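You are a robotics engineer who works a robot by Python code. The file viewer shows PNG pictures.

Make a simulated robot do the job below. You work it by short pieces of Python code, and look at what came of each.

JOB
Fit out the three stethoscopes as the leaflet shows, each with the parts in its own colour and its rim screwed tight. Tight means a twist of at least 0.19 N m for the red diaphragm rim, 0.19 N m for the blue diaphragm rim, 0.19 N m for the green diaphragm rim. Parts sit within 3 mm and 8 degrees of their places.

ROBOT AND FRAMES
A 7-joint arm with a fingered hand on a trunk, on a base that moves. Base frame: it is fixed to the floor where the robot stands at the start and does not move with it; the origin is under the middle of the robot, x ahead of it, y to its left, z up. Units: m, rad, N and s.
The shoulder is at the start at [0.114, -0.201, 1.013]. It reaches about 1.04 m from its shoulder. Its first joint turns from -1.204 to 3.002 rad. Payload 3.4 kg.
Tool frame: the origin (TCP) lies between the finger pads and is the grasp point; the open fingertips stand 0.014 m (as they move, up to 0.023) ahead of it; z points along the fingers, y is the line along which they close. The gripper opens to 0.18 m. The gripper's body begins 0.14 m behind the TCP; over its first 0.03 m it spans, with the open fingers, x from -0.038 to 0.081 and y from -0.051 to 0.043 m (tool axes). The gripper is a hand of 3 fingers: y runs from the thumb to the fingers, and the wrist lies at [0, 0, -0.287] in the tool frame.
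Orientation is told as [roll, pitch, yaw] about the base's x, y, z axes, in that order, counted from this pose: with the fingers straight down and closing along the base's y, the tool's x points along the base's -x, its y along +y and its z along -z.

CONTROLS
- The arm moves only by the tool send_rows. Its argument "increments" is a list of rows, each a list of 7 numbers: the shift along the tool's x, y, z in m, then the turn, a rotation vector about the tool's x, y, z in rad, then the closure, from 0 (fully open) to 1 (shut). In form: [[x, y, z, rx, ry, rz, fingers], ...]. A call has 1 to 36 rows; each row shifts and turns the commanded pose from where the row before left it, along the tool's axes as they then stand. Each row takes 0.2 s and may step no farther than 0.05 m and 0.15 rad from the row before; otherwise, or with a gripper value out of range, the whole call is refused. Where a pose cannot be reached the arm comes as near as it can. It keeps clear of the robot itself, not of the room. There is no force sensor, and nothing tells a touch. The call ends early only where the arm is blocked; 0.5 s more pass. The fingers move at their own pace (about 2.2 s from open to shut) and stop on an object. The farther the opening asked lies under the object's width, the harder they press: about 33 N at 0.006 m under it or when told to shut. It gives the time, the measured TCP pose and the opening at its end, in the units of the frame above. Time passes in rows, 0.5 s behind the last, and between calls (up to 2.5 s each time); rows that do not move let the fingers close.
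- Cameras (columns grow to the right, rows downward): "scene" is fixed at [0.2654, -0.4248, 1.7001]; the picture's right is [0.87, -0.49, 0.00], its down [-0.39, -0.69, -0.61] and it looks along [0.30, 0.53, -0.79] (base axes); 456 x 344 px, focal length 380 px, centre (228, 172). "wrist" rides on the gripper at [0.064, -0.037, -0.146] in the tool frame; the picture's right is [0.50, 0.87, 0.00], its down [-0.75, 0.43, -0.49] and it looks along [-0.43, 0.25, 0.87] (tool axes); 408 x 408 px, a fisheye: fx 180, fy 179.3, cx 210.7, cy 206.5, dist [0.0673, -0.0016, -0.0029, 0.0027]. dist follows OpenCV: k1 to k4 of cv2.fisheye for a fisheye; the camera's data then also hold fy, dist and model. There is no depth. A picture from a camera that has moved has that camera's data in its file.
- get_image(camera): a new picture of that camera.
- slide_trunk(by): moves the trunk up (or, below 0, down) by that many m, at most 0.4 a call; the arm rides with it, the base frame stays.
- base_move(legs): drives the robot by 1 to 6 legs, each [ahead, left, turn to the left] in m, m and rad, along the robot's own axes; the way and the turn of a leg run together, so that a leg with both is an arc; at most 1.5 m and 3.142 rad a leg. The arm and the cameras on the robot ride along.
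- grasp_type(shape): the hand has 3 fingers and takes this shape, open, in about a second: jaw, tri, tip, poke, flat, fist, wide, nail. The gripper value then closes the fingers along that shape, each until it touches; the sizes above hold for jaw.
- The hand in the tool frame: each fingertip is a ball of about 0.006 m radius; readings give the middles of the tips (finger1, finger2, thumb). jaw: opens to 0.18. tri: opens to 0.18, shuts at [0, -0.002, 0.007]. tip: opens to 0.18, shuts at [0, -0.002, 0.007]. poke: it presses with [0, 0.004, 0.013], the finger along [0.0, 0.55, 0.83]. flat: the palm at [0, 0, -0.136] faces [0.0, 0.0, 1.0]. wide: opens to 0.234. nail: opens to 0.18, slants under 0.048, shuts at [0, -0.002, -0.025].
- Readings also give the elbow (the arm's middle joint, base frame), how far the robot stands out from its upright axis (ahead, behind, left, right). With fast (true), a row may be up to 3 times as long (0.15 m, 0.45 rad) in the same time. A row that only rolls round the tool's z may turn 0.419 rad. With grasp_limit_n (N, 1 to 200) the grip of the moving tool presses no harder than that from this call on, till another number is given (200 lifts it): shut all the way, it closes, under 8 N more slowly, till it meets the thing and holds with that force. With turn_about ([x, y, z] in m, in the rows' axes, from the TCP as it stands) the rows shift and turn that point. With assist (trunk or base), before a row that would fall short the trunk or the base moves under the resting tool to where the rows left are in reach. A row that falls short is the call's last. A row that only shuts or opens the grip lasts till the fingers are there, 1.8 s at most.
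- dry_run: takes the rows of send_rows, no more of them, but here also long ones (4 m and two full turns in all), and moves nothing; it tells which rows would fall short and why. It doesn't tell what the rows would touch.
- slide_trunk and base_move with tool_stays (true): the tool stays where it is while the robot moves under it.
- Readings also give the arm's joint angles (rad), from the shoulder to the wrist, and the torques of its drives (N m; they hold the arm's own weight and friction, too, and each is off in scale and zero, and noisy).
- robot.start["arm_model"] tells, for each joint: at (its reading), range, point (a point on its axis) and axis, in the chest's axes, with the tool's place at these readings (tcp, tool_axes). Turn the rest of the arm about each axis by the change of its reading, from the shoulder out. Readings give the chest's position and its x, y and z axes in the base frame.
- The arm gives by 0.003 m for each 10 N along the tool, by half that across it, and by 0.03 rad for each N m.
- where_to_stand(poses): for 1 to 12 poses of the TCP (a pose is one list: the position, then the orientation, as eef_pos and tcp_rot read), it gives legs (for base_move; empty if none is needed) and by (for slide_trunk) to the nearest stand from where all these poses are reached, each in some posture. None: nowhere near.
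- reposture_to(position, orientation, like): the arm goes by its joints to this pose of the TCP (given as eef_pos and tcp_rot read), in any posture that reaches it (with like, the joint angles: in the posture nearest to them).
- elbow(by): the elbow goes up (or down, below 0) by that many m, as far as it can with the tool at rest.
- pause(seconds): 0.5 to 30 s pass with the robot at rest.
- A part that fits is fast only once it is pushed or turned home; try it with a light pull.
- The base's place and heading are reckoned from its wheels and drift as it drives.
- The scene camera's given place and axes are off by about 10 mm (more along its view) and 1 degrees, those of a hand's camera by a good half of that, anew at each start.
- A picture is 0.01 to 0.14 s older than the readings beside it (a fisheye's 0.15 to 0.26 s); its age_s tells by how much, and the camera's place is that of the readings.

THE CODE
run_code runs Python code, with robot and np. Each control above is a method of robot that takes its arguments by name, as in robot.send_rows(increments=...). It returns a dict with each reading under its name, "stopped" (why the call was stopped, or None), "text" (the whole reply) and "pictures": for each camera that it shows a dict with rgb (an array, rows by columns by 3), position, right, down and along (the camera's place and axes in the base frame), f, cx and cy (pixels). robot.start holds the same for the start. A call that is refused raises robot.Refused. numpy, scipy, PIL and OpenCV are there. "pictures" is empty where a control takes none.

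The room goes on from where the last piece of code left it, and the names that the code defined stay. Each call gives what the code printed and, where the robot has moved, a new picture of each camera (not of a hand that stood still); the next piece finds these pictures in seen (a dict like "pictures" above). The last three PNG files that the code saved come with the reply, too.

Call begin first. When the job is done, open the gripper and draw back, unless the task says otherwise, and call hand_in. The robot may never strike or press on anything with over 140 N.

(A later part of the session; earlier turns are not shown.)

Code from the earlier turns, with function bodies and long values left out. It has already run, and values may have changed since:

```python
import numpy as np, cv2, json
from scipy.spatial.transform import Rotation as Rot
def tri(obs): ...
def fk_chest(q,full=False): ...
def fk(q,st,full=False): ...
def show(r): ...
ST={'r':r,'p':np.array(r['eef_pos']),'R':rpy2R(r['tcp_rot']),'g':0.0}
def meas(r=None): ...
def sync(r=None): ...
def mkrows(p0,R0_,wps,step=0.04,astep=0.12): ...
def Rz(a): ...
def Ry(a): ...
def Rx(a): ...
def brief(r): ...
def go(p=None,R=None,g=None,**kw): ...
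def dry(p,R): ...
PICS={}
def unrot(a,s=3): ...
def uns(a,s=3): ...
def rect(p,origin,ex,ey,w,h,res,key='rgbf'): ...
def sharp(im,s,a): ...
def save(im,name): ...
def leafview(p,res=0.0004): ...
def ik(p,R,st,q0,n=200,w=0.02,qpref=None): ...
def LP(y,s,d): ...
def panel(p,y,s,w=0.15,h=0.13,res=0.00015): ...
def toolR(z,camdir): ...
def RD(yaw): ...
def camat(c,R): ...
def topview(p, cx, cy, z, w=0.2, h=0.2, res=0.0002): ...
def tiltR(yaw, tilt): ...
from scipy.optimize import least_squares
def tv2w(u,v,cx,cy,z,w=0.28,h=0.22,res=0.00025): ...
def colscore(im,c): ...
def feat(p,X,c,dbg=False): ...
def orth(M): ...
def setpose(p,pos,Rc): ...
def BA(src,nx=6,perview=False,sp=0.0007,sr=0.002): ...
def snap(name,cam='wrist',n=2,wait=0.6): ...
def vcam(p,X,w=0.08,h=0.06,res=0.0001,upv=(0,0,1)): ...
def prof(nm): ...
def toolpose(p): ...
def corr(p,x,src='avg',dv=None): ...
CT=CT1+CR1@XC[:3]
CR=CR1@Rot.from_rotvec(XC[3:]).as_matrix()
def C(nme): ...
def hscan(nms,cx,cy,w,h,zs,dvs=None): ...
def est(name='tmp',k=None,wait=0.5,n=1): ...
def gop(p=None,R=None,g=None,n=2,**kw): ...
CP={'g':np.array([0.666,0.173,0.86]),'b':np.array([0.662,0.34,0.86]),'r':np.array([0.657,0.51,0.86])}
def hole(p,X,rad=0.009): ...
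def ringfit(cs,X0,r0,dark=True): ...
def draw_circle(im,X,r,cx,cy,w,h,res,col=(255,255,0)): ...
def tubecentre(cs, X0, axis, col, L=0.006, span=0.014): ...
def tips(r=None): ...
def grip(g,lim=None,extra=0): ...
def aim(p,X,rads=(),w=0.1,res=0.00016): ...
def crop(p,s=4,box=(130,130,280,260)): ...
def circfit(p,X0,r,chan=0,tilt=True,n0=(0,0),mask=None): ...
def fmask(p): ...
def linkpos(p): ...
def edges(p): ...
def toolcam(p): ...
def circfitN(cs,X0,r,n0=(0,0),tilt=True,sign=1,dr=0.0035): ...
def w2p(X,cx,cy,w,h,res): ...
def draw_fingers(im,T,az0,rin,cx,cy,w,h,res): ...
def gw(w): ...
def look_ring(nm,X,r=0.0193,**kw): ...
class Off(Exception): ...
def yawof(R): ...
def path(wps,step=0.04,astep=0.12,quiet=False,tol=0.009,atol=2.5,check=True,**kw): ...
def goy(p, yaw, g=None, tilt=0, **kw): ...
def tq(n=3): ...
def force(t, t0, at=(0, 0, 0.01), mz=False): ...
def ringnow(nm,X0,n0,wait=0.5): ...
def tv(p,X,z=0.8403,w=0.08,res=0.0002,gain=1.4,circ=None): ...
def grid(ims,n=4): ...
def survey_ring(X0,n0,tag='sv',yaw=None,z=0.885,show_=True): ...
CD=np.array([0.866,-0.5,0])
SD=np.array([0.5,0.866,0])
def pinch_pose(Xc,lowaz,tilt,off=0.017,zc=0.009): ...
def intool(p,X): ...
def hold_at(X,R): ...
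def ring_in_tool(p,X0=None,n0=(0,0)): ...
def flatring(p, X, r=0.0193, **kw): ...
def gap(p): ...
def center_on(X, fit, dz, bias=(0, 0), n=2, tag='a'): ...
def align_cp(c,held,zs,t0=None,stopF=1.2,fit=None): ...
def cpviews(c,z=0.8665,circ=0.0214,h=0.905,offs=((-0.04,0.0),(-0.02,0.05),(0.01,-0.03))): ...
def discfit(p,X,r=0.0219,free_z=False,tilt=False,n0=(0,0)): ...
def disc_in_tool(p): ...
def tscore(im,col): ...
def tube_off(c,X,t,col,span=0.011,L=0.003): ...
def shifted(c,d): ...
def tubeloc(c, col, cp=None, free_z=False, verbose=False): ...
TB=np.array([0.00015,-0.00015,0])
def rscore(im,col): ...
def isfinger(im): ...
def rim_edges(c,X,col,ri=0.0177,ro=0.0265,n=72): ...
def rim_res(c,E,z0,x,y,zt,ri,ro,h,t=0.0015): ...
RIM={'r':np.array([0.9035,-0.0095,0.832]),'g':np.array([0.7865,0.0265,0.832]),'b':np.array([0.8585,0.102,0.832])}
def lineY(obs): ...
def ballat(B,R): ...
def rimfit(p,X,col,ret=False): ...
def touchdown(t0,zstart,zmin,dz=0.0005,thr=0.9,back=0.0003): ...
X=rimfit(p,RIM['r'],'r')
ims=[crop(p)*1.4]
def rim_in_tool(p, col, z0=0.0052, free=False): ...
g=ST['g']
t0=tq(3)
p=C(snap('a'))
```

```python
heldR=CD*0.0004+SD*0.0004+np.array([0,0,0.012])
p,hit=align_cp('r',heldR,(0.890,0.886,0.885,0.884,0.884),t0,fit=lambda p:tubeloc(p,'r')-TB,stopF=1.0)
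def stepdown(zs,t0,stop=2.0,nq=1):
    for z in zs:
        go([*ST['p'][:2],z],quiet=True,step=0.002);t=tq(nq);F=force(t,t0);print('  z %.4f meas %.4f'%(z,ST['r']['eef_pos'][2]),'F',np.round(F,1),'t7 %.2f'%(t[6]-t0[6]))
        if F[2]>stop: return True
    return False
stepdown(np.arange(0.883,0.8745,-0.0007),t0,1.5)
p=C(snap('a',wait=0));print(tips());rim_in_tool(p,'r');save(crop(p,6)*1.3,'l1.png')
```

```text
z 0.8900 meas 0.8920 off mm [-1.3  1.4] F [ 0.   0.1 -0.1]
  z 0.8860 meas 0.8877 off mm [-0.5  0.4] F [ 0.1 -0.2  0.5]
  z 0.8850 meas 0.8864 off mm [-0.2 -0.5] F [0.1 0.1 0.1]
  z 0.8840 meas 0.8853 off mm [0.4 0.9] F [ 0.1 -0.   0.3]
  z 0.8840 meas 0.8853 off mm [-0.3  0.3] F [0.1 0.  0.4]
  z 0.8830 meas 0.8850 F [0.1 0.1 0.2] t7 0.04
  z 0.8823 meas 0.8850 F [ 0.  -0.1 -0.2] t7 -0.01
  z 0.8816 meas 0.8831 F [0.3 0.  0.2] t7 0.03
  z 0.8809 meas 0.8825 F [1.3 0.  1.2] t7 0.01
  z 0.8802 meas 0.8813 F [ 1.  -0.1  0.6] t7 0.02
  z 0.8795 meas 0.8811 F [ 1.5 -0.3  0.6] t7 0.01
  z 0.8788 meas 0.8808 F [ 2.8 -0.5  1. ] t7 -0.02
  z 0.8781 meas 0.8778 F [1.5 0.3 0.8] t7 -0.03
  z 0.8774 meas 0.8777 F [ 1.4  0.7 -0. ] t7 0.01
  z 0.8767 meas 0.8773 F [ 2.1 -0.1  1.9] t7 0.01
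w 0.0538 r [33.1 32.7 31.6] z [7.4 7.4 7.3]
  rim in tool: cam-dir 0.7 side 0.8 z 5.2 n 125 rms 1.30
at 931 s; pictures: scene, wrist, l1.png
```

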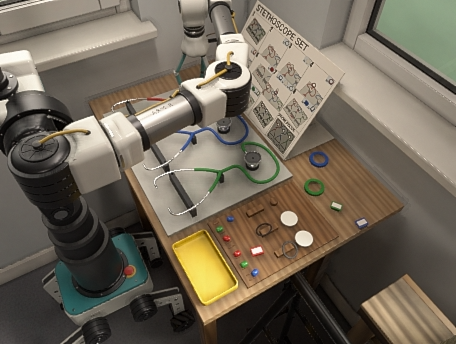

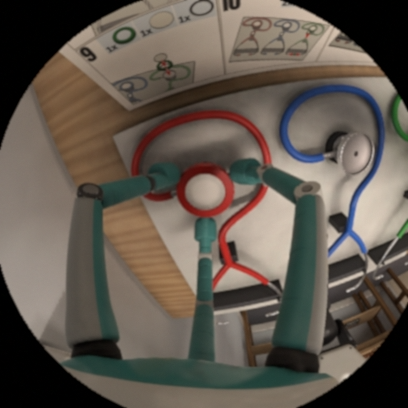

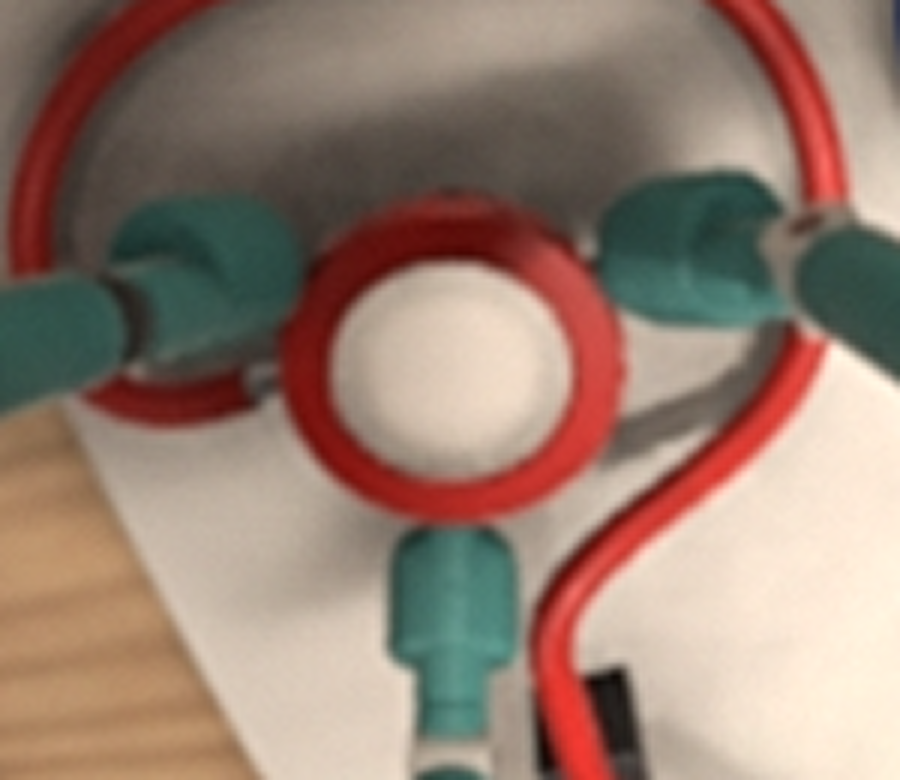

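```python
go(ST['p']+[0.0007,0,0],quiet=True);print(force(tq(2),t0))
def turn(dyaw,dz=0,about=(0,0,0),astep=0.1):
    c=ST['p']+ST['R']@np.array(about);R=Rz(dyaw)@ST['R']
    return go(c-R@np.array(about)+[0,0,dz],R,quiet=True,astep=astep)
def rep(tag='',n=1):
    t=tq(n);F=force(t,t0);r=ST['r'];mp,mR=meas()
    print(' ',tag,'yaw %.1f lag %.2f'%(yawof(ST['R']),np.degrees(Rot.from_matrix(mR@ST['R'].T).as_rotvec()[2])),'z cmd %.4f meas %.4f'%(ST['p'][2],mp[2]),'F',np.round(F,1),'t7 %.3f'%(t[6]-t0[6]),'w %.1f'%(1000*r['gripper_width']));return F,t[6]-t0[6]
for i in range(5):
    turn(-10,about=heldR*[1,1,0]);F,t7=rep()
    if abs(t7)>0.2 or np.linalg.norm(F)>6: break
p=C(snap('a',wait=0));print(tips());rim_in_tool(p,'r');save(crop(p,6)*1.3,'l1.png')
```

```text
[ 0.528  -1.023   2.2848]
   yaw 126.0 lag -0.01 z cmd 0.8767 meas 0.8784 F [ 1.8 -0.3  2.3] t7 0.033 w 53.5
   yaw 116.0 lag 0.02 z cmd 0.8767 meas 0.8781 F [ 0.4 -1.2  2.3] t7 0.023 w 53.9
   yaw 106.0 lag -0.00 z cmd 0.8767 meas 0.8781 F [ 1.7 -1.   2. ] t7 0.023 w 54.1
   yaw 96.0 lag 0.14 z cmd 0.8767 meas 0.8785 F [ 2.  -1.3  0.7] t7 0.013 w 54.1
   yaw 86.0 lag 0.12 z cmd 0.8767 meas 0.8788 F [ 1.7 -1.2 -0.2] t7 0.023 w 53.2
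w 0.0532 r [34.  32.6 31.6] z [7.5 6.9 7.3]
  rim in tool: cam-dir 1.1 side 0.1 z 5.2 n 122 rms 1.08
at 940 s; pictures: scene, wrist, l1.png
```

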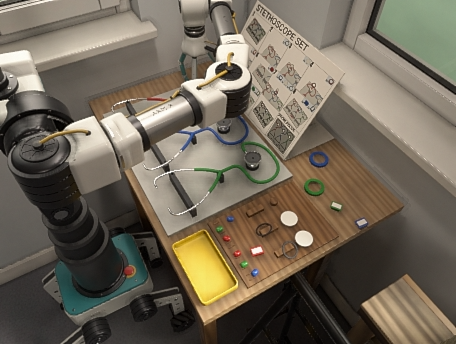

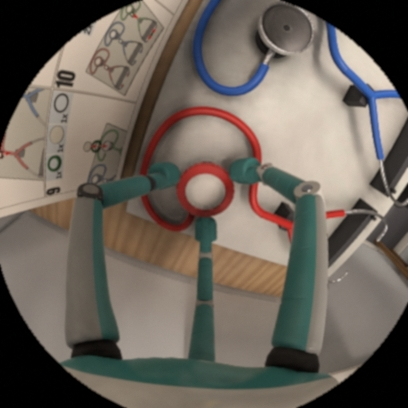

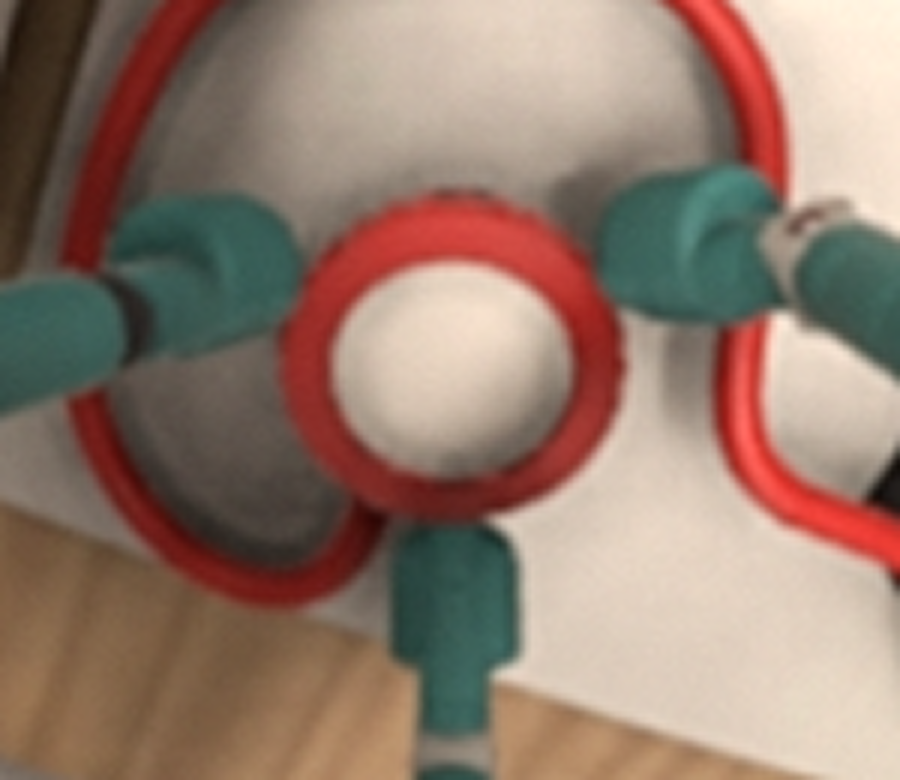

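```python
import inspect
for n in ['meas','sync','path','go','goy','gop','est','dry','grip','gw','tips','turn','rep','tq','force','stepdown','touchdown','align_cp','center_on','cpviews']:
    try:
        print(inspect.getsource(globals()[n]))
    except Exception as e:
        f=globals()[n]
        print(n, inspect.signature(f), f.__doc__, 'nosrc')
print(ST.keys())
```

```text
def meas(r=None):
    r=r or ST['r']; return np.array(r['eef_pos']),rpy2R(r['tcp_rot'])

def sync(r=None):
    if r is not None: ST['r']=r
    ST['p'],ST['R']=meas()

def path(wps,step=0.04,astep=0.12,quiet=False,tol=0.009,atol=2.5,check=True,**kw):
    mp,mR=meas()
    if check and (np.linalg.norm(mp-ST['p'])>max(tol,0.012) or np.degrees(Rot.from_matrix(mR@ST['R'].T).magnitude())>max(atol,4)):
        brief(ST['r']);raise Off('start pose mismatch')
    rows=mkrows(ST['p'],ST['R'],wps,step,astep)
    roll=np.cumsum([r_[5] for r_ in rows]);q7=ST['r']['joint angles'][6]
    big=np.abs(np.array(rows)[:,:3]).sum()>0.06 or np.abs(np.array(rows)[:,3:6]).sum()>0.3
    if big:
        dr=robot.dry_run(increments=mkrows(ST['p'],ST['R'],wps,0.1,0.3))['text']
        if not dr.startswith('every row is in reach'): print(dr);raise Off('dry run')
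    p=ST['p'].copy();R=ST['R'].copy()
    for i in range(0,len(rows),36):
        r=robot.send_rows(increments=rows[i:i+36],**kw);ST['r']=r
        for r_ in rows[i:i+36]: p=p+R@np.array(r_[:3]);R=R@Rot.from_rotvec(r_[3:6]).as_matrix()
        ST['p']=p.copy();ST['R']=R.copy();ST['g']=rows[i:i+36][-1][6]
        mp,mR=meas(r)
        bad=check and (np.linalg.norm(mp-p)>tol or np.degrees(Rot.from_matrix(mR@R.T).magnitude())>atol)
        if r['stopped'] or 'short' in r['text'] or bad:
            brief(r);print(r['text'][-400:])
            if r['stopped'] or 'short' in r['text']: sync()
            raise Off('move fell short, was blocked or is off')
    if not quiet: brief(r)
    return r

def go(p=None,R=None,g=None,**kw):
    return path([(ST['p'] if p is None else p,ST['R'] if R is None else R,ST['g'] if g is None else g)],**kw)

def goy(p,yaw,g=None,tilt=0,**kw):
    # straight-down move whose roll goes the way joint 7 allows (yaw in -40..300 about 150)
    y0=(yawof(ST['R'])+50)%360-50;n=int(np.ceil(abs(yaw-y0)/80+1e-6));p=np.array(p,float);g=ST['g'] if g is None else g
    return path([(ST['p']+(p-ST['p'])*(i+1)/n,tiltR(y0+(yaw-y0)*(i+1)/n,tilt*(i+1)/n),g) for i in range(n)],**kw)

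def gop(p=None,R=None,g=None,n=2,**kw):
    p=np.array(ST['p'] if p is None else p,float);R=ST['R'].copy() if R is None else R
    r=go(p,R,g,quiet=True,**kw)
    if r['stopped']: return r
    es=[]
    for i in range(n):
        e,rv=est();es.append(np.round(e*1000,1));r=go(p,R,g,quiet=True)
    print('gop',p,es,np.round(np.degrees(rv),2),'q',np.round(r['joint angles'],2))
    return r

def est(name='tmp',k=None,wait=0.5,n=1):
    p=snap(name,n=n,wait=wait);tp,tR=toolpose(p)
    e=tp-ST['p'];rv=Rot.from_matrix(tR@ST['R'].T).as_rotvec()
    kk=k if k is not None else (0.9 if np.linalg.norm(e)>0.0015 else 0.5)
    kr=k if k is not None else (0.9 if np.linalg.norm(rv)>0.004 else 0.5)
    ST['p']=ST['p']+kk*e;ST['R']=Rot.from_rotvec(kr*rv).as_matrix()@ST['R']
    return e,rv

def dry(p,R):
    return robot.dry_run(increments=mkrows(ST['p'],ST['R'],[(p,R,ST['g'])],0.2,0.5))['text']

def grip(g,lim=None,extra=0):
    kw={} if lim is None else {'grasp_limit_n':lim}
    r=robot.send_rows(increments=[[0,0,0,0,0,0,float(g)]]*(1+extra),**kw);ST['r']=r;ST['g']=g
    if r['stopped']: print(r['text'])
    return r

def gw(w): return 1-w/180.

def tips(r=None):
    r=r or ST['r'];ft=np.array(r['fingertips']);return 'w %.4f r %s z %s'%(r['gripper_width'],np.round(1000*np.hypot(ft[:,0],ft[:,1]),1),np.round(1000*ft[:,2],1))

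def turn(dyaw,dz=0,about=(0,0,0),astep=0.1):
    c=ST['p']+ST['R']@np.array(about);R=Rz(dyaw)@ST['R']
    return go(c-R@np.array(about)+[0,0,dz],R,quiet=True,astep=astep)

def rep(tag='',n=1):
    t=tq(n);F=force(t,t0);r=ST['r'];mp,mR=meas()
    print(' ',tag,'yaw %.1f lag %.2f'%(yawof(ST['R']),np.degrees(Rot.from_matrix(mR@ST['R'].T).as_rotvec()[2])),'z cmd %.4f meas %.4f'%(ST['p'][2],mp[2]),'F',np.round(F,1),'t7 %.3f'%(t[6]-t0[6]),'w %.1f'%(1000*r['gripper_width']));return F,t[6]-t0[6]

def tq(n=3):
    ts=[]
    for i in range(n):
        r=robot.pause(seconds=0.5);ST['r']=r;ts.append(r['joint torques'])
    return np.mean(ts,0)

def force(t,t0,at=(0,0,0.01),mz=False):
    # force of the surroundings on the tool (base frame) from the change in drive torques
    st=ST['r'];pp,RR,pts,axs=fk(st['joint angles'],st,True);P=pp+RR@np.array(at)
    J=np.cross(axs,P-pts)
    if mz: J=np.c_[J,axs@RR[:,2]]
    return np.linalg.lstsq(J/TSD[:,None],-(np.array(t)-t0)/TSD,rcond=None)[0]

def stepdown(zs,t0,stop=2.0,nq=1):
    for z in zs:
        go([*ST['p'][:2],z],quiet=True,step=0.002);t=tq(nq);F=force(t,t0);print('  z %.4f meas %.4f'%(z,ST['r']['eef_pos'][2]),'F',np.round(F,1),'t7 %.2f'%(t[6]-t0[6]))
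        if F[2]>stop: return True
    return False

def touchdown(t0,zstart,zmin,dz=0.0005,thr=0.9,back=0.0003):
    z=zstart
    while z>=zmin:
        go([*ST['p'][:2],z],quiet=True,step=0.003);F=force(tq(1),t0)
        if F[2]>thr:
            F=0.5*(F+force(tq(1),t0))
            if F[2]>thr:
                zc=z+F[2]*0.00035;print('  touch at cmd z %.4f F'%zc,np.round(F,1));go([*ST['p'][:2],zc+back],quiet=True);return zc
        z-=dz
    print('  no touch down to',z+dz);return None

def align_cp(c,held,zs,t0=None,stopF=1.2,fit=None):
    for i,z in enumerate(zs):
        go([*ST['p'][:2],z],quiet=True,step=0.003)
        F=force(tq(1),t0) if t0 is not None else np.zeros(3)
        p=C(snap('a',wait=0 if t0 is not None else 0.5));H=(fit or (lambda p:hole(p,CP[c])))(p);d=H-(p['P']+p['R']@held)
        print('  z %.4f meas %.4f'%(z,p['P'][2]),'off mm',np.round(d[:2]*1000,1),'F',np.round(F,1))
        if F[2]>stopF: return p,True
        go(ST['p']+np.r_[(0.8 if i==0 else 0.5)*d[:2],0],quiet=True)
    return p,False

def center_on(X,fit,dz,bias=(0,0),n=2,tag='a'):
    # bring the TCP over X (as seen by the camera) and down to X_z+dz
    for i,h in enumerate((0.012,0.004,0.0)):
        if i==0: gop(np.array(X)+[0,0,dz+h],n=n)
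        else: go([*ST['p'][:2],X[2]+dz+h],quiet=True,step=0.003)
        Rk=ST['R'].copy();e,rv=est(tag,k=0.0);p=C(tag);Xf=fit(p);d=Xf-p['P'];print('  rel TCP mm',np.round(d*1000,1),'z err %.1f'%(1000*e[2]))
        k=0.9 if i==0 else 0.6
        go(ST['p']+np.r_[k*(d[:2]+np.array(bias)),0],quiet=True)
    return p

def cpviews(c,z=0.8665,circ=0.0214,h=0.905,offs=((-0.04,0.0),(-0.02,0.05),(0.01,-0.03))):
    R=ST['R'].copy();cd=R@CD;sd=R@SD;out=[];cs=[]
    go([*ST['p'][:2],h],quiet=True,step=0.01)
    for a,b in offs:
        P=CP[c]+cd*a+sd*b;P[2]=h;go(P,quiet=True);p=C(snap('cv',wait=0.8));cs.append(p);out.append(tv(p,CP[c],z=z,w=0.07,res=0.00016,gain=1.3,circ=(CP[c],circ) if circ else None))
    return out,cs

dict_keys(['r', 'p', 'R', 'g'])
at 940 s; pictures: none, as the robot has not moved
```

```python
rep('now',2)
p=C(snap('a',wait=0.3))
z0=ST['p'][2]
go(ST['p']+[0.0004,-0.0003,0.0005],quiet=True);rep('up .5',2)
go(ST['p']+[0,0,0.0004],quiet=True);rep('up .9',2)
go([*ST['p'][:2],z0],quiet=True);rep('back',2)
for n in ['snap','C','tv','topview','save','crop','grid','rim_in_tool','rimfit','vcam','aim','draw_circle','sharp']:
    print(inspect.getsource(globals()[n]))
```

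```text
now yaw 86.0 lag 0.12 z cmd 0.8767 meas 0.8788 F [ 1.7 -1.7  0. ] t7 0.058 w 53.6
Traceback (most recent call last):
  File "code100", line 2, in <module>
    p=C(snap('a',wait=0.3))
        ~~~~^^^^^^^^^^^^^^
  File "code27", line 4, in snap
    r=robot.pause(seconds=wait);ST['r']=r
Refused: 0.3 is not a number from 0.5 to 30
at 941 s; pictures: scene, wrist
```

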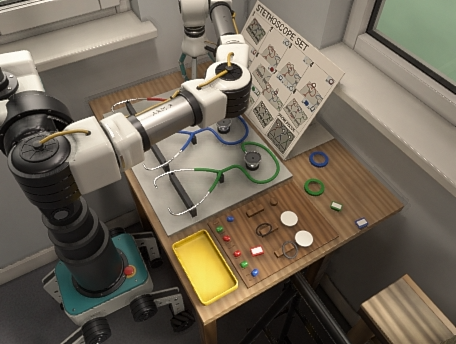

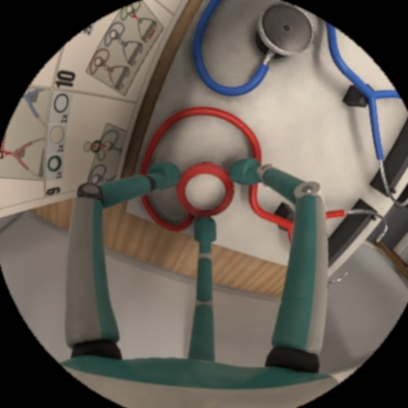

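```python
z0=ST['p'][2]
go(ST['p']+[0.0004,-0.0003,0.0005],quiet=True);rep('up .5',2)
go(ST['p']+[0,0,0.0004],quiet=True);rep('up .9',2)
go([*ST['p'][:2],z0],quiet=True);rep('back',2)
```

```text
up .5 yaw 86.0 lag 0.12 z cmd 0.8772 meas 0.8779 F [ 0.8 -1.   0.2] t7 0.028 w 52.8
  up .9 yaw 86.0 lag 0.12 z cmd 0.8776 meas 0.8779 F [ 0.5 -0.7  0.2] t7 0.048 w 52.8
  back yaw 86.0 lag 0.12 z cmd 0.8767 meas 0.8779 F [ 0.4 -0.5  0.3] t7 0.033 w 52.8
at 945 s; pictures: scene, wrist
```

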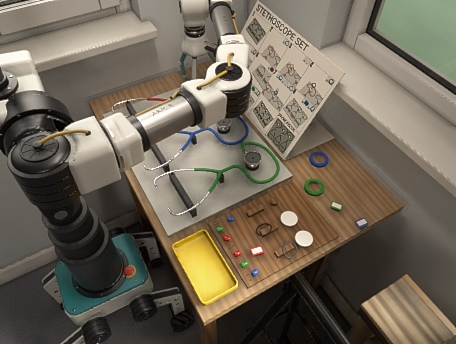

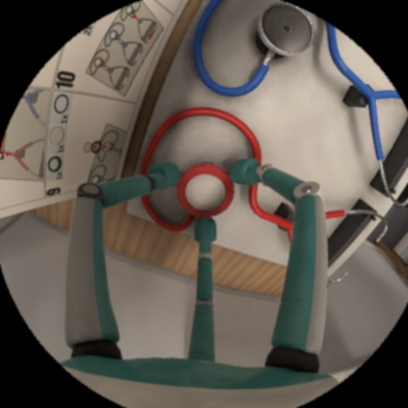

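```python
grip(gw(63));print(tips())
p=C(snap('rr1'));X=rimfit(p,[*CP['r'][:2],0.8725],'r',ret=True);print(X,p['P'])
rim_in_tool(p,'r',free=True)
im1=crop(p,5,(150,140,260,245))
turn(52)
p=C(snap('rr2'));X=rimfit(p,[*CP['r'][:2],0.8725],'r',ret=True);print(X,p['P'])
rim_in_tool(p,'r',free=True)
save(np.hstack([im1,crop(p,5,(150,140,260,245))]),'a.png')
rep('open',2)
```

```text
w 0.0624 r [37.8 37.9 37.6] z [7.4 8.5 6.7]
(array([0.6592, 0.5084, 0.8725]), 129, np.float64(1.0934026512058894)) [0.659  0.5089 0.8778]
  rim in tool: cam-dir 1.2 side 0.1 z 3.8 n 129 rms 1.11
(array([0.6588, 0.5083, 0.8725]), 130, np.float64(1.3055223245941507)) [0.6587 0.5096 0.877 ]
  rim in tool: cam-dir 0.3 side 1.2 z 4.6 n 132 rms 1.29
  open yaw 138.0 lag -0.20 z cmd 0.8767 meas 0.8769 F [ 0.  -0.1  0.3] t7 0.008 w 62.9
at 951 s; pictures: scene, wrist, a.png
```

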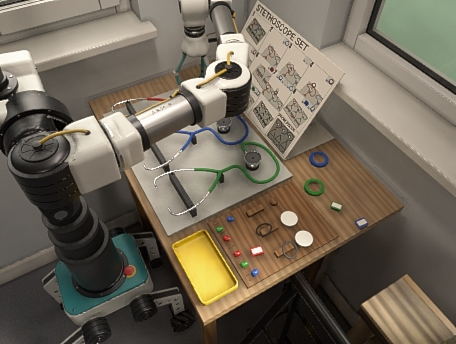

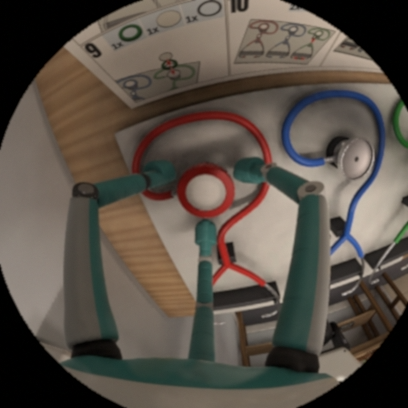

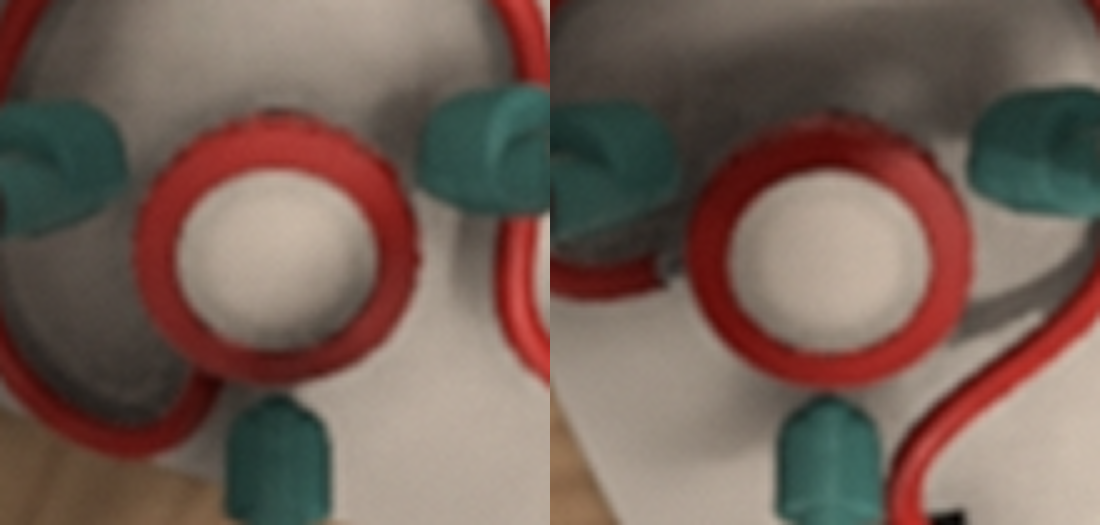

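```python
def stroke(lim=8,n=3,tot=54,tstop=0.2,dz=-0.00015,nq=1,g=None):
    grip(gw(49) if g is None else g,lim);F,t7=rep('grip',nq)
    for i in range(n):
        turn(-tot/n,dz/n);F,t7=rep('turn',nq)
        if abs(t7)>tstop: return True
    return False
def unstroke(yaw=138,z=None):
    grip(gw(63));turn(yaw-yawof(ST['R']),0 if z is None else z-ST['p'][2])
go(ST['p']+[0,-0.0006,-0.0004],quiet=True)
t0=tq(4)
s=stroke(8)
p=C(snap('rr3'));rim_in_tool(p,'r',free=True)
```

```text
grip yaw 138.0 lag -0.20 z cmd 0.8763 meas 0.8774 F [-0.5  0.2 -2.7] t7 0.023 w 53.0
  turn yaw 120.0 lag 0.15 z cmd 0.8762 meas 0.8775 F [ 0.8 -0.1 -3.2] t7 -0.007 w 52.8
  turn yaw 102.0 lag 0.22 z cmd 0.8762 meas 0.8776 F [ 1.1 -1.  -2.9] t7 0.083 w 52.8
  turn yaw 84.0 lag -0.06 z cmd 0.8762 meas 0.8776 F [-1.6 -1.6 -3.7] t7 0.033 w 53.2
  rim in tool: cam-dir 1.9 side 0.2 z 0.7 n 121 rms 1.10
at 961 s; pictures: scene, wrist
```

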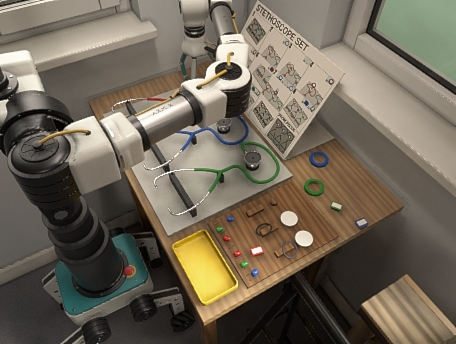

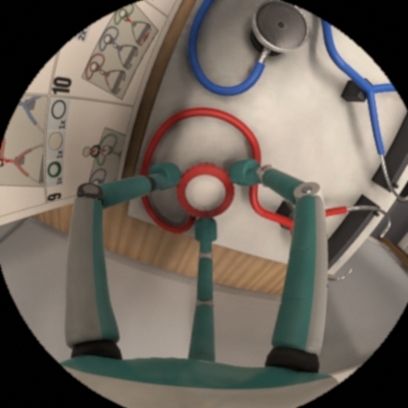

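```python
for k in range(3):
    unstroke(138,0.8758-0.0002*k)
    t0=tq(2)
    print('stroke',k)
    s=stroke(8,tstop=0.14)
    if s: break
p=C(snap('rr4'));rim_in_tool(p,'r',free=True)
save(crop(p,5,(150,140,260,245)),'a.png')
```

```text
stroke 0
  grip yaw 138.0 lag -0.09 z cmd 0.8758 meas 0.8764 F [ 0.1  0.3 -1. ] t7 -0.010 w 53.4
  turn yaw 120.0 lag 0.26 z cmd 0.8758 meas 0.8771 F [-0.7  0.8 -0.8] t7 -0.000 w 53.3
  turn yaw 102.0 lag -0.01 z cmd 0.8757 meas 0.8769 F [-0.5  0.8 -0.3] t7 -0.030 w 53.5
  turn yaw 84.0 lag 0.11 z cmd 0.8757 meas 0.8770 F [-2.3  1.3 -0.7] t7 0.040 w 52.4
stroke 1
  grip yaw 138.0 lag 0.03 z cmd 0.8756 meas 0.8774 F [-0.3  0.6 -0.2] t7 0.000 w 54.1
  turn yaw 120.0 lag 0.09 z cmd 0.8756 meas 0.8775 F [-0.7  0.7 -0.4] t7 -0.010 w 54.0
  turn yaw 102.0 lag 0.16 z cmd 0.8755 meas 0.8776 F [-1.2 -1.  -0.2] t7 0.010 w 53.5
  turn yaw 84.0 lag 0.11 z cmd 0.8755 meas 0.8773 F [-1.5 -2.2  0.9] t7 0.010 w 53.2
stroke 2
  grip yaw 138.0 lag -0.15 z cmd 0.8754 meas 0.8782 F [-0.1 -0.3 -0.9] t7 -0.005 w 53.0
  turn yaw 120.0 lag 0.26 z cmd 0.8754 meas 0.8777 F [ 1.  -0.4 -0.7] t7 0.025 w 53.5
  turn yaw 102.0 lag 0.22 z cmd 0.8753 meas 0.8773 F [ 2.1 -1.  -2.1] t7 -0.005 w 53.8
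  turn yaw 84.0 lag -0.00 z cmd 0.8753 meas 0.8770 F [ 2.1 -1.  -1. ] t7 0.025 w 53.6
  rim in tool: cam-dir 1.6 side -0.7 z 1.2 n 121 rms 1.20
at 998 s; pictures: scene, wrist, a.png
```

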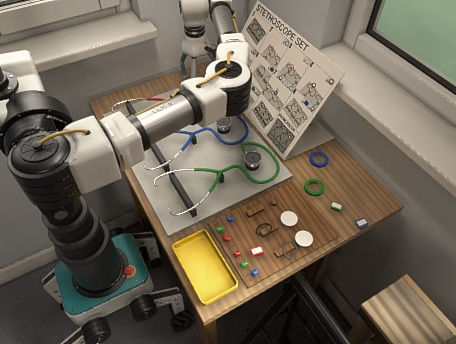

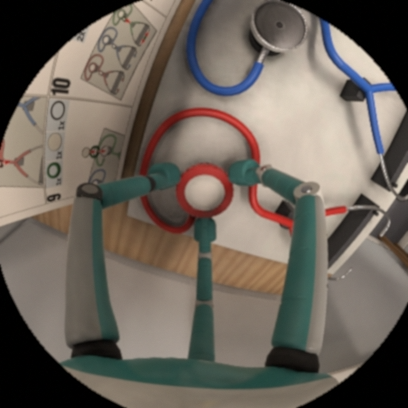

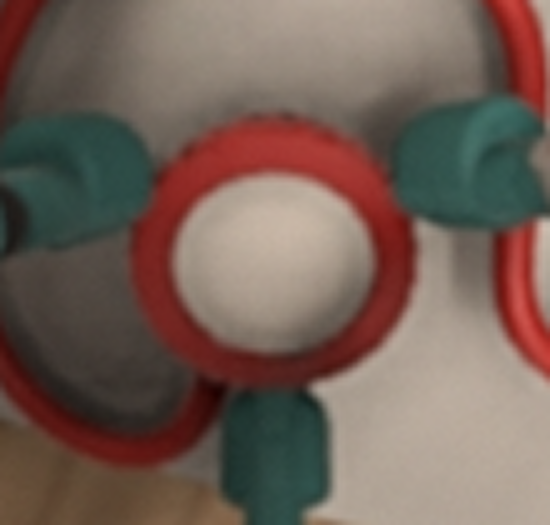

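```python
for k in range(5):
    unstroke(138,0.8752-0.00015*k)
    t0=tq(2)
    print('stroke',k)
    s=stroke(8,tstop=0.12)
    if s: break
p=C(snap('rr5'));rim_in_tool(p,'r',free=True)
save(np.hstack([crop(PICS['rr3'],5,(150,140,260,245)),crop(p,5,(150,140,260,245))]),'a.png')
```

```text
stroke 0
  grip yaw 138.0 lag -0.03 z cmd 0.8752 meas 0.8771 F [-0.2 -0.2 -0.2] t7 0.020 w 53.1
  turn yaw 120.0 lag -0.08 z cmd 0.8752 meas 0.8770 F [-0.5 -1.2 -0.3] t7 0.000 w 53.1
  turn yaw 102.0 lag 0.22 z cmd 0.8751 meas 0.8779 F [-2.6 -0.4 -0.1] t7 0.000 w 53.8
  turn yaw 84.0 lag 0.17 z cmd 0.8751 meas 0.8778 F [-1.3  0.5 -0.4] t7 0.000 w 53.8
stroke 1
  grip yaw 138.0 lag -0.20 z cmd 0.8751 meas 0.8790 F [-0.5  0.3  0.9] t7 -0.020 w 52.2
  turn yaw 120.0 lag 0.21 z cmd 0.8750 meas 0.8786 F [-0.3  0.4  2.2] t7 0.000 w 52.0
  turn yaw 102.0 lag 0.27 z cmd 0.8750 meas 0.8788 F [-1.1 -1.6  2.8] t7 0.000 w 51.5
  turn yaw 84.0 lag 0.05 z cmd 0.8749 meas 0.8780 F [-1.5 -2.1  2.6] t7 0.030 w 51.8
stroke 2
  grip yaw 138.0 lag -0.38 z cmd 0.8749 meas 0.8762 F [-0.6 -0.5 -0.7] t7 -0.015 w 54.5
  turn yaw 120.0 lag 0.03 z cmd 0.8748 meas 0.8764 F [-1.8 -0.9 -0.6] t7 -0.025 w 53.2
  turn yaw 102.0 lag 0.04 z cmd 0.8748 meas 0.8772 F [-1.1 -1.3 -1.6] t7 0.005 w 52.4
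  turn yaw 84.0 lag 0.17 z cmd 0.8748 meas 0.8772 F [-1.5  0.8 -1.2] t7 -0.015 w 52.5
stroke 3
  grip yaw 138.0 lag 0.08 z cmd 0.8748 meas 0.8793 F [0.  0.3 1.8] t7 -0.025 w 53.0
  turn yaw 120.0 lag 0.15 z cmd 0.8747 meas 0.8792 F [-0.9 -0.3  2.7] t7 0.025 w 52.3
  turn yaw 102.0 lag 0.22 z cmd 0.8747 meas 0.8793 F [-1.6 -1.   2.8] t7 0.025 w 52.3
  turn yaw 84.0 lag 0.11 z cmd 0.8746 meas 0.8791 F [-0.7  0.1  4.1] t7 0.005 w 52.3
stroke 4
  grip yaw 138.0 lag -0.09 z cmd 0.8746 meas 0.8771 F [-0.5  0.3  0.4] t7 0.015 w 53.3
  turn yaw 120.0 lag 0.03 z cmd 0.8746 meas 0.8787 F [-0.7 -1.8  0.7] t7 0.055 w 53.1
  turn yaw 102.0 lag -0.01 z cmd 0.8745 meas 0.8788 F [-0.3  0.5  2.1] t7 0.045 w 52.1
  turn yaw 84.0 lag -0.06 z cmd 0.8745 meas 0.8784 F [-1.4 -1.8  0.4] t7 0.035 w 51.9
  rim in tool: cam-dir 1.4 side -0.2 z 5.5 n 122 rms 1.26
at 1058 s; pictures: scene, wrist, a.png
```

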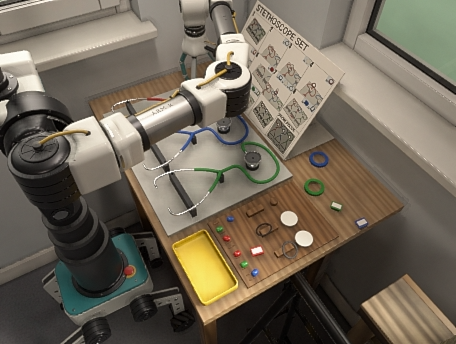

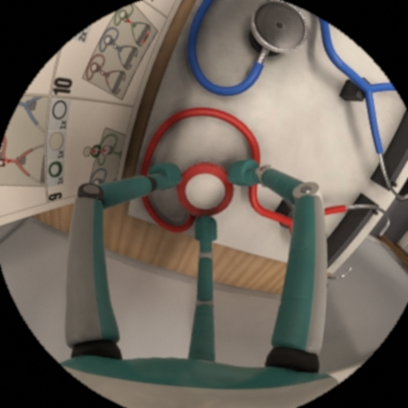

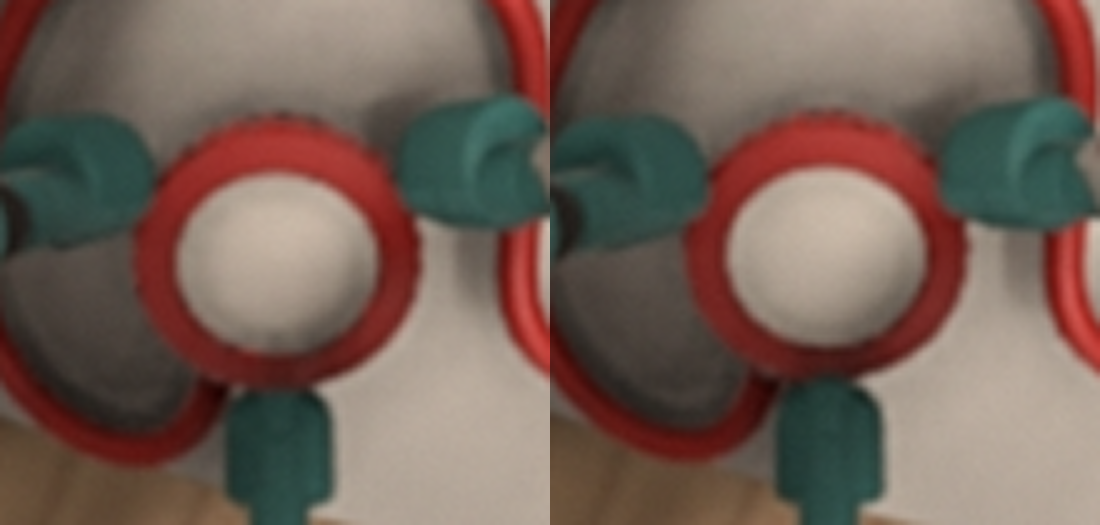

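```python
unstroke(138)
e,rv=est(k=1);print(e,rv,ST['p'])
gop([0.6586,0.5085,0.8760],RD(138))
p=C(snap('rr6'));print(rimfit(p,[*CP['r'][:2],0.871],'r',ret=True),p['P']);rim_in_tool(p,'r',free=True)
t0=tq(3)
s=stroke(10,tstop=0.12)
```

```text
[ 0.0007 -0.0005  0.0038] [-0.0004  0.0019 -0.0036] [0.6592 0.5085 0.8783]
gop [0.6586 0.5085 0.876 ] [array([ 0.2, -0.2, -0.7]), array([-0.3, -0.9, -0.7])] [-0.04 -0.23 -0.22] q [ 1.64 -0.08 -1.54  1.17 -1.61  1.59  0.41]
(array([0.6589, 0.5081, 0.871 ]), 130, np.float64(1.3295145669632022)) [0.6594 0.5084 0.8751]
  rim in tool: cam-dir -0.2 side 0.4 z 3.4 n 131 rms 1.29
  grip yaw 138.0 lag -0.26 z cmd 0.8760 meas 0.8749 F [-0.4  0.1 -1.1] t7 0.013 w 53.7
  turn yaw 120.0 lag 0.15 z cmd 0.8760 meas 0.8747 F [ 1.6 -0.9 -2.1] t7 -0.017 w 53.7
  turn yaw 102.0 lag -0.01 z cmd 0.8759 meas 0.8746 F [ 0.2 -0.5 -2.2] t7 0.003 w 53.7
  turn yaw 84.0 lag -0.06 z cmd 0.8759 meas 0.8747 F [ 0.  -3.  -2.6] t7 0.033 w 53.3
at 1074 s; pictures: scene, wrist
```

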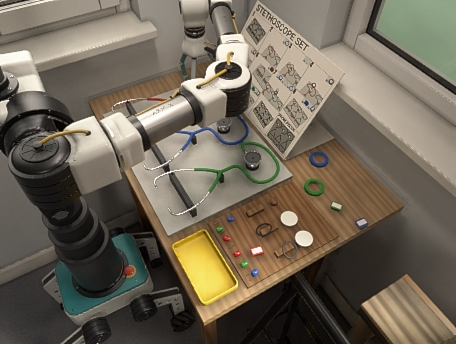

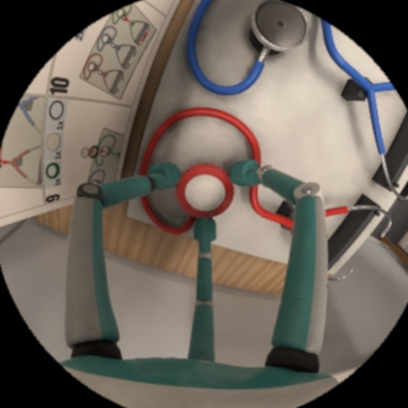

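```python
def restroke(xy,z,yaw=138):
    global t0
    grip(gw(63));go(R=RD(yaw),quiet=True,astep=0.1)
    est(k=0.6);go([*xy,z],RD(yaw),quiet=True)
    t0=tq(2)
for k in range(5):
    restroke((0.6586,0.5083),0.8757)
    print('stroke',k)
    s=stroke(10,tstop=0.12)
    if s: break
p=C(snap('rr7'));rim_in_tool(p,'r',free=True)
save(np.hstack([crop(PICS['rr3'],5,(150,140,260,245)),crop(p,5,(150,140,260,245))]),'a.png')
```

```text
stroke 0
  grip yaw 138.0 lag 0.25 z cmd 0.8757 meas 0.8756 F [-0.2 -0.3 -0.8] t7 -0.015 w 53.4
  turn yaw 120.0 lag 0.15 z cmd 0.8757 meas 0.8756 F [ 0.8 -0.1 -0.5] t7 0.025 w 53.4
  turn yaw 102.0 lag 0.39 z cmd 0.8756 meas 0.8753 F [-0.6  0.5 -0.9] t7 0.015 w 52.8
  turn yaw 84.0 lag 0.45 z cmd 0.8756 meas 0.8752 F [-0.3  0.  -0.4] t7 0.005 w 53.0
stroke 1
  grip yaw 138.0 lag 0.25 z cmd 0.8757 meas 0.8748 F [ 0.2 -0.3 -0.7] t7 0.025 w 52.7
  turn yaw 120.0 lag 0.09 z cmd 0.8757 meas 0.8747 F [-0.4  0.6 -0.7] t7 0.005 w 52.8
  turn yaw 102.0 lag 0.16 z cmd 0.8756 meas 0.8751 F [-0.2  0.4 -0.5] t7 0.005 w 53.2
  turn yaw 84.0 lag 0.17 z cmd 0.8756 meas 0.8751 F [ 2.4 -0.4 -0.2] t7 0.025 w 53.1
stroke 2
  grip yaw 138.0 lag 0.25 z cmd 0.8757 meas 0.8756 F [-0.6 -0.2 -0.4] t7 -0.025 w 53.2
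  turn yaw 120.0 lag 0.32 z cmd 0.8757 meas 0.8756 F [-0.6  0.7 -0.8] t7 0.145 w 53.5
  rim in tool: cam-dir 0.6 side 0.4 z 2.4 n 121 rms 1.26
at 1109 s; pictures: scene, wrist, a.png
```

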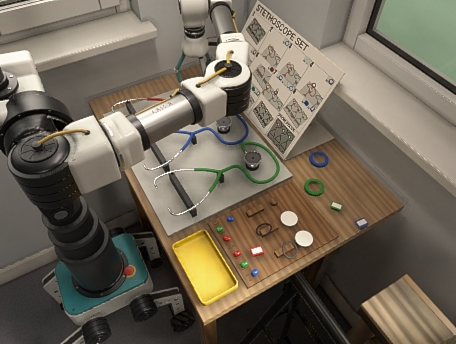

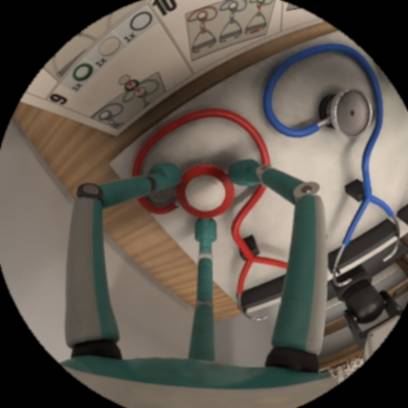

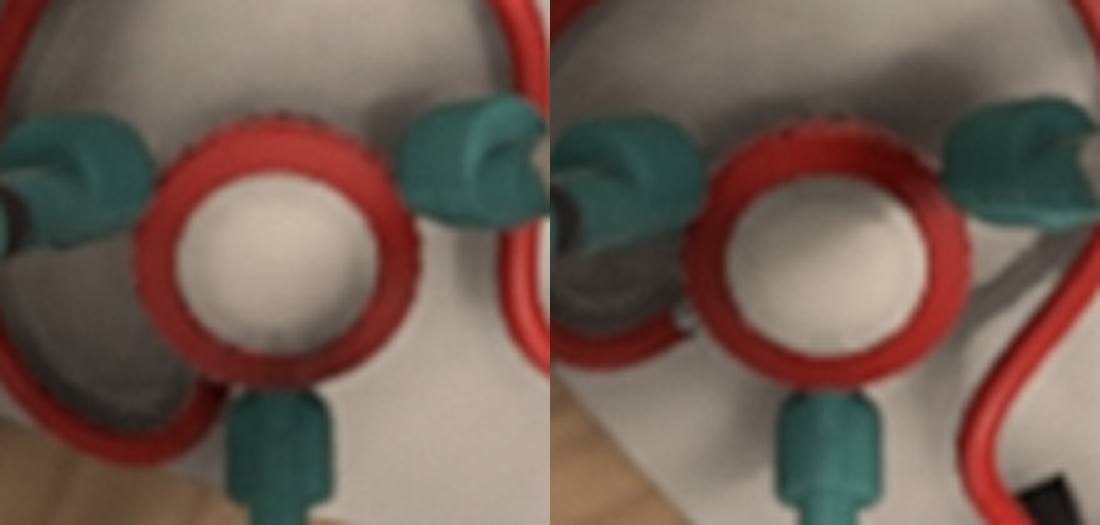

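```python
rep('now',4)
grip(gw(46),25);rep('grip25',4)
for i in range(10):
    turn(-2.0);F,t7=rep('t',4)
    if t7>0.28: break
p=C(snap('rr8'));save(np.hstack([crop(PICS['rr7'],5,(150,140,260,245)),crop(p,5,(150,140,260,245))]),'a.png')
```

```text
now yaw 120.0 lag 0.32 z cmd 0.8757 meas 0.8755 F [-0.2  0.4 -0.3] t7 0.198 w 53.2
  grip25 yaw 120.0 lag -0.02 z cmd 0.8757 meas 0.8795 F [-1.9 -2.3 10.3] t7 -0.068 w 49.0
  t yaw 118.0 lag 0.26 z cmd 0.8757 meas 0.8806 F [-2.8 -2.   9.6] t7 0.007 w 48.9
  t yaw 116.0 lag 0.48 z cmd 0.8757 meas 0.8807 F [-2.9 -1.3  9.7] t7 0.130 w 48.8
  t yaw 114.0 lag 0.65 z cmd 0.8757 meas 0.8807 F [-3.   0.5 11.2] t7 0.182 w 48.9
  t yaw 112.0 lag 0.82 z cmd 0.8757 meas 0.8818 F [-3.2  0.2  9.3] t7 0.200 w 48.9
  t yaw 110.0 lag 0.35 z cmd 0.8757 meas 0.8830 F [-11.2  -7.6  13.7] t7 -0.058 w 42.4
t 1128.5 stop None p [0.6535 0.5072 0.8831] err mm [-5.1 -1.1  7.4] rot err deg [-0.02 -0.13  0.46] w 0.0424 q [1.637, -0.08, -1.522, 1.171, -1.62, 1.611, 0.925]
[22.03, 3.36, 6.21, -4.48, -3.14, -3.51, 0.05]
elbow: [0.5724, 0.1669, 1.1601]
joints allow a turn about the tool's z of: [2.094, -3.84]
trunk travel left (down, up): [-0.275, 0.267]
robot x, y, heading: [0.1425, 0.3007, 0.001]
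stands out: [0.618, 0.274, 0.261, 0.269]
chest position: [0.1726, 0.2978, 1.1684]
chest axes: [[0.9955, -0.0017, -0.0953], [0.0021, 1.0, 0.0041], [0.0953, -0.0043, 0.9954]]
Traceback (most recent call last):
  File "code108", line 4, in <module>
    turn(-2.0);F,t7=rep('t',4)
    ~~~~^^^^^^
  File "code98", line 5, in turn
    return go(c-R@np.array(about)+[0,0,dz],R,quiet=True,astep=astep)
  File "code6", line 34, in go
    return path([(ST['p'] if p is None else p,ST['R'] if R is None else R,ST['g'] if g is None else g)],**kw)
  File "code51", line 26, in path
    raise Off('move fell short, was blocked or is off')
Off: move fell short, was blocked or is off
at 1128 s; pictures: scene, wrist
```

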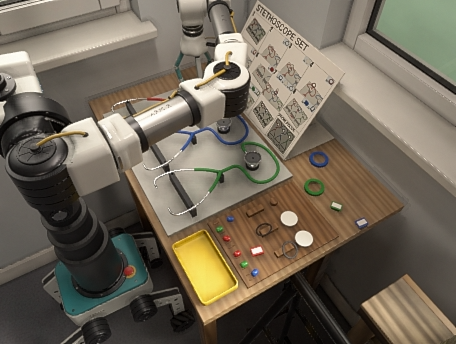

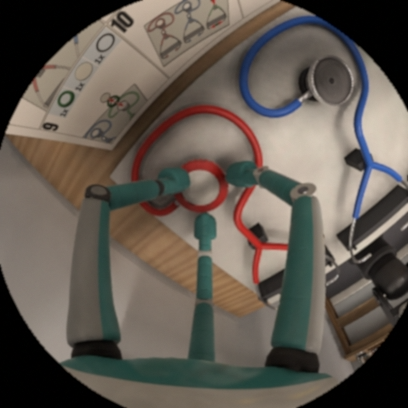

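```python
grip(gw(63),10);print(tips());mp,mR=meas();print(mp-ST['p'])
est(k=1);print(ST['p'])
gop([0.6586,0.5083,0.880],RD(138))
p=C(snap('rr9'));print(rimfit(p,[*CP['r'][:2],0.871],'r',ret=True),p['P']);rim_in_tool(p,'r',free=True)
save(np.hstack([crop(PICS['rr6'],5,(150,140,260,245)),crop(p,5,(150,140,260,245))]),'a.png')
```

```text
w 0.0530 r [37.6 37.5 23.8] z [7.1 7.  4.9]
[-0.0079 -0.003   0.007 ]
[0.6501 0.5058 0.8823]
gop [0.6586 0.5083 0.88  ] [array([-0.7, -2. ,  1.1]), array([ 0.6, -2. ,  0.7])] [-0.16 -0.06 -0.12] q [ 1.64 -0.1  -1.53  1.13 -1.62  1.6   0.39]
(array([0.6593, 0.508 , 0.871 ]), 111, np.float64(1.5003773779284335)) [0.6606 0.5083 0.8793]
  rim in tool: cam-dir 0.2 side 0.1 z 6.4 n 111 rms 1.35
at 1139 s; pictures: scene, wrist, a.png
```

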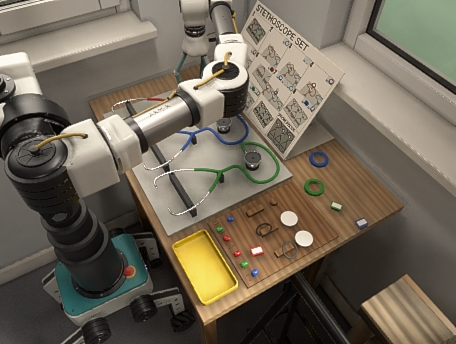

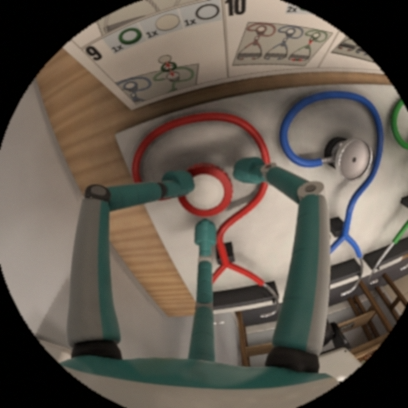

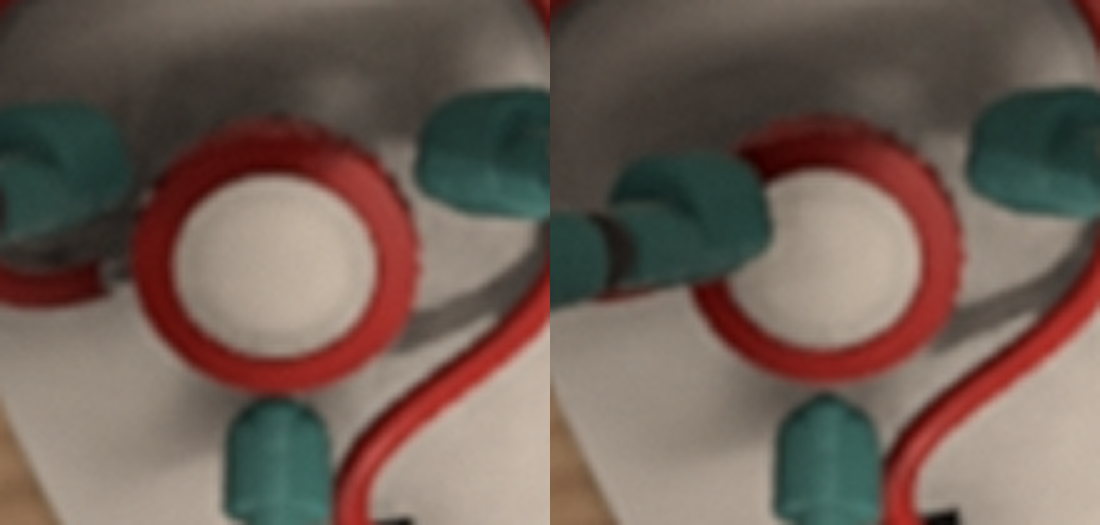

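```python
go([*ST['p'][:2],0.892],quiet=True,step=0.004);grip(gw(70));print(tips());grip(gw(63));print(tips())
gop([0.6586,0.5083,0.888],RD(138))
p=C(snap('rr9'));print(rimfit(p,[*CP['r'][:2],0.871],'r',ret=True),p['P']);rim_in_tool(p,'r',free=True,z0=0.017)
save(np.hstack([crop(PICS['rr6'],5,(150,140,260,245)),crop(p,5,(150,140,260,245))]),'a.png')
```

```text
t 1143.4 stop None p [0.6662 0.518  0.8843] err mm [ 7.6  9.7 -7.7] rot err deg [ 0.17 -0.07 -0.15] w 0.0626 q [1.648, -0.103, -1.524, 1.121, -1.614, 1.602, 0.386]
: [24.05, 0.29, 8.35, -0.18, 0.78, -0.17, -0.02]
elbow: [0.5701, 0.1721, 1.1606]
joints allow a turn about the tool's z of: [2.618, -3.316]
trunk travel left (down, up): [-0.275, 0.267]
robot x, y, heading: [0.1425, 0.3005, 0.001]
stands out: [0.63, 0.272, 0.281, 0.267]
chest position: [0.1776, 0.3012, 1.17]
chest axes: [[0.9951, -0.0021, -0.0989], [0.0022, 1.0, 0.0011], [0.0989, -0.0013, 0.9951]]
Traceback (most recent call last):
  File "code110", line 1, in <module>
    go([*ST['p'][:2],0.892],quiet=True,step=0.004);grip(gw(70));print(tips());grip(gw(63));print(tips())
    ~~^^^^^^^^^^^^^^^^^^^^^^^^^^^^^^^^^^^^^^^^^^^^
  File "code6", line 34, in go
    return path([(ST['p'] if p is None else p,ST['R'] if R is None else R,ST['g'] if g is None else g)],**kw)
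  File "code51", line 26, in path
    raise Off('move fell short, was blocked or is off')
Off: move fell short, was blocked or is off
at 1143 s; pictures: scene, wrist
```

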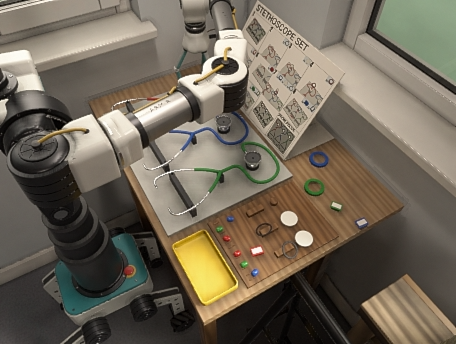

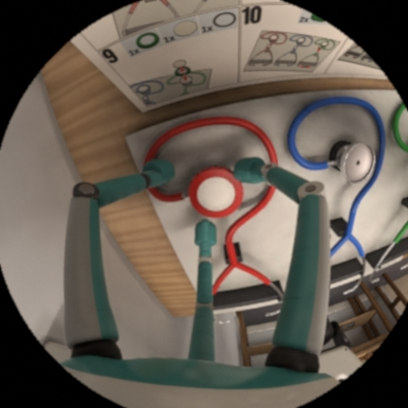

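```python
est(k=1);print(ST['p'])
go(ST['p']+[0,0,0.006],quiet=True)
gop([0.6586,0.5083,0.888],RD(138))
p=C(snap('rr9'));print(rimfit(p,[*CP['r'][:2],0.871],'r',ret=True),p['P']);rim_in_tool(p,'r',free=True,z0=0.017)
save(np.hstack([crop(PICS['rr6'],5,(150,140,260,245)),crop(p,5,(150,140,260,245))]),'a.png')
```

```text
[0.6656 0.518  0.8832]
gop [0.6586 0.5083 0.888 ] [array([ 0.5, -3.7, -0.5]), array([ 0.6, -1.2,  0.2])] [-0.2   0.2   0.28] q [ 1.65 -0.07 -1.52  1.17 -1.61  1.61  0.41]
(array([0.6577, 0.508 , 0.871 ]), 138, np.float64(1.3162143569384583)) [0.6587 0.5085 0.8888]
  rim in tool: cam-dir -0.5 side 0.8 z 17.1 n 138 rms 1.35
at 1149 s; pictures: scene, wrist, a.png
```

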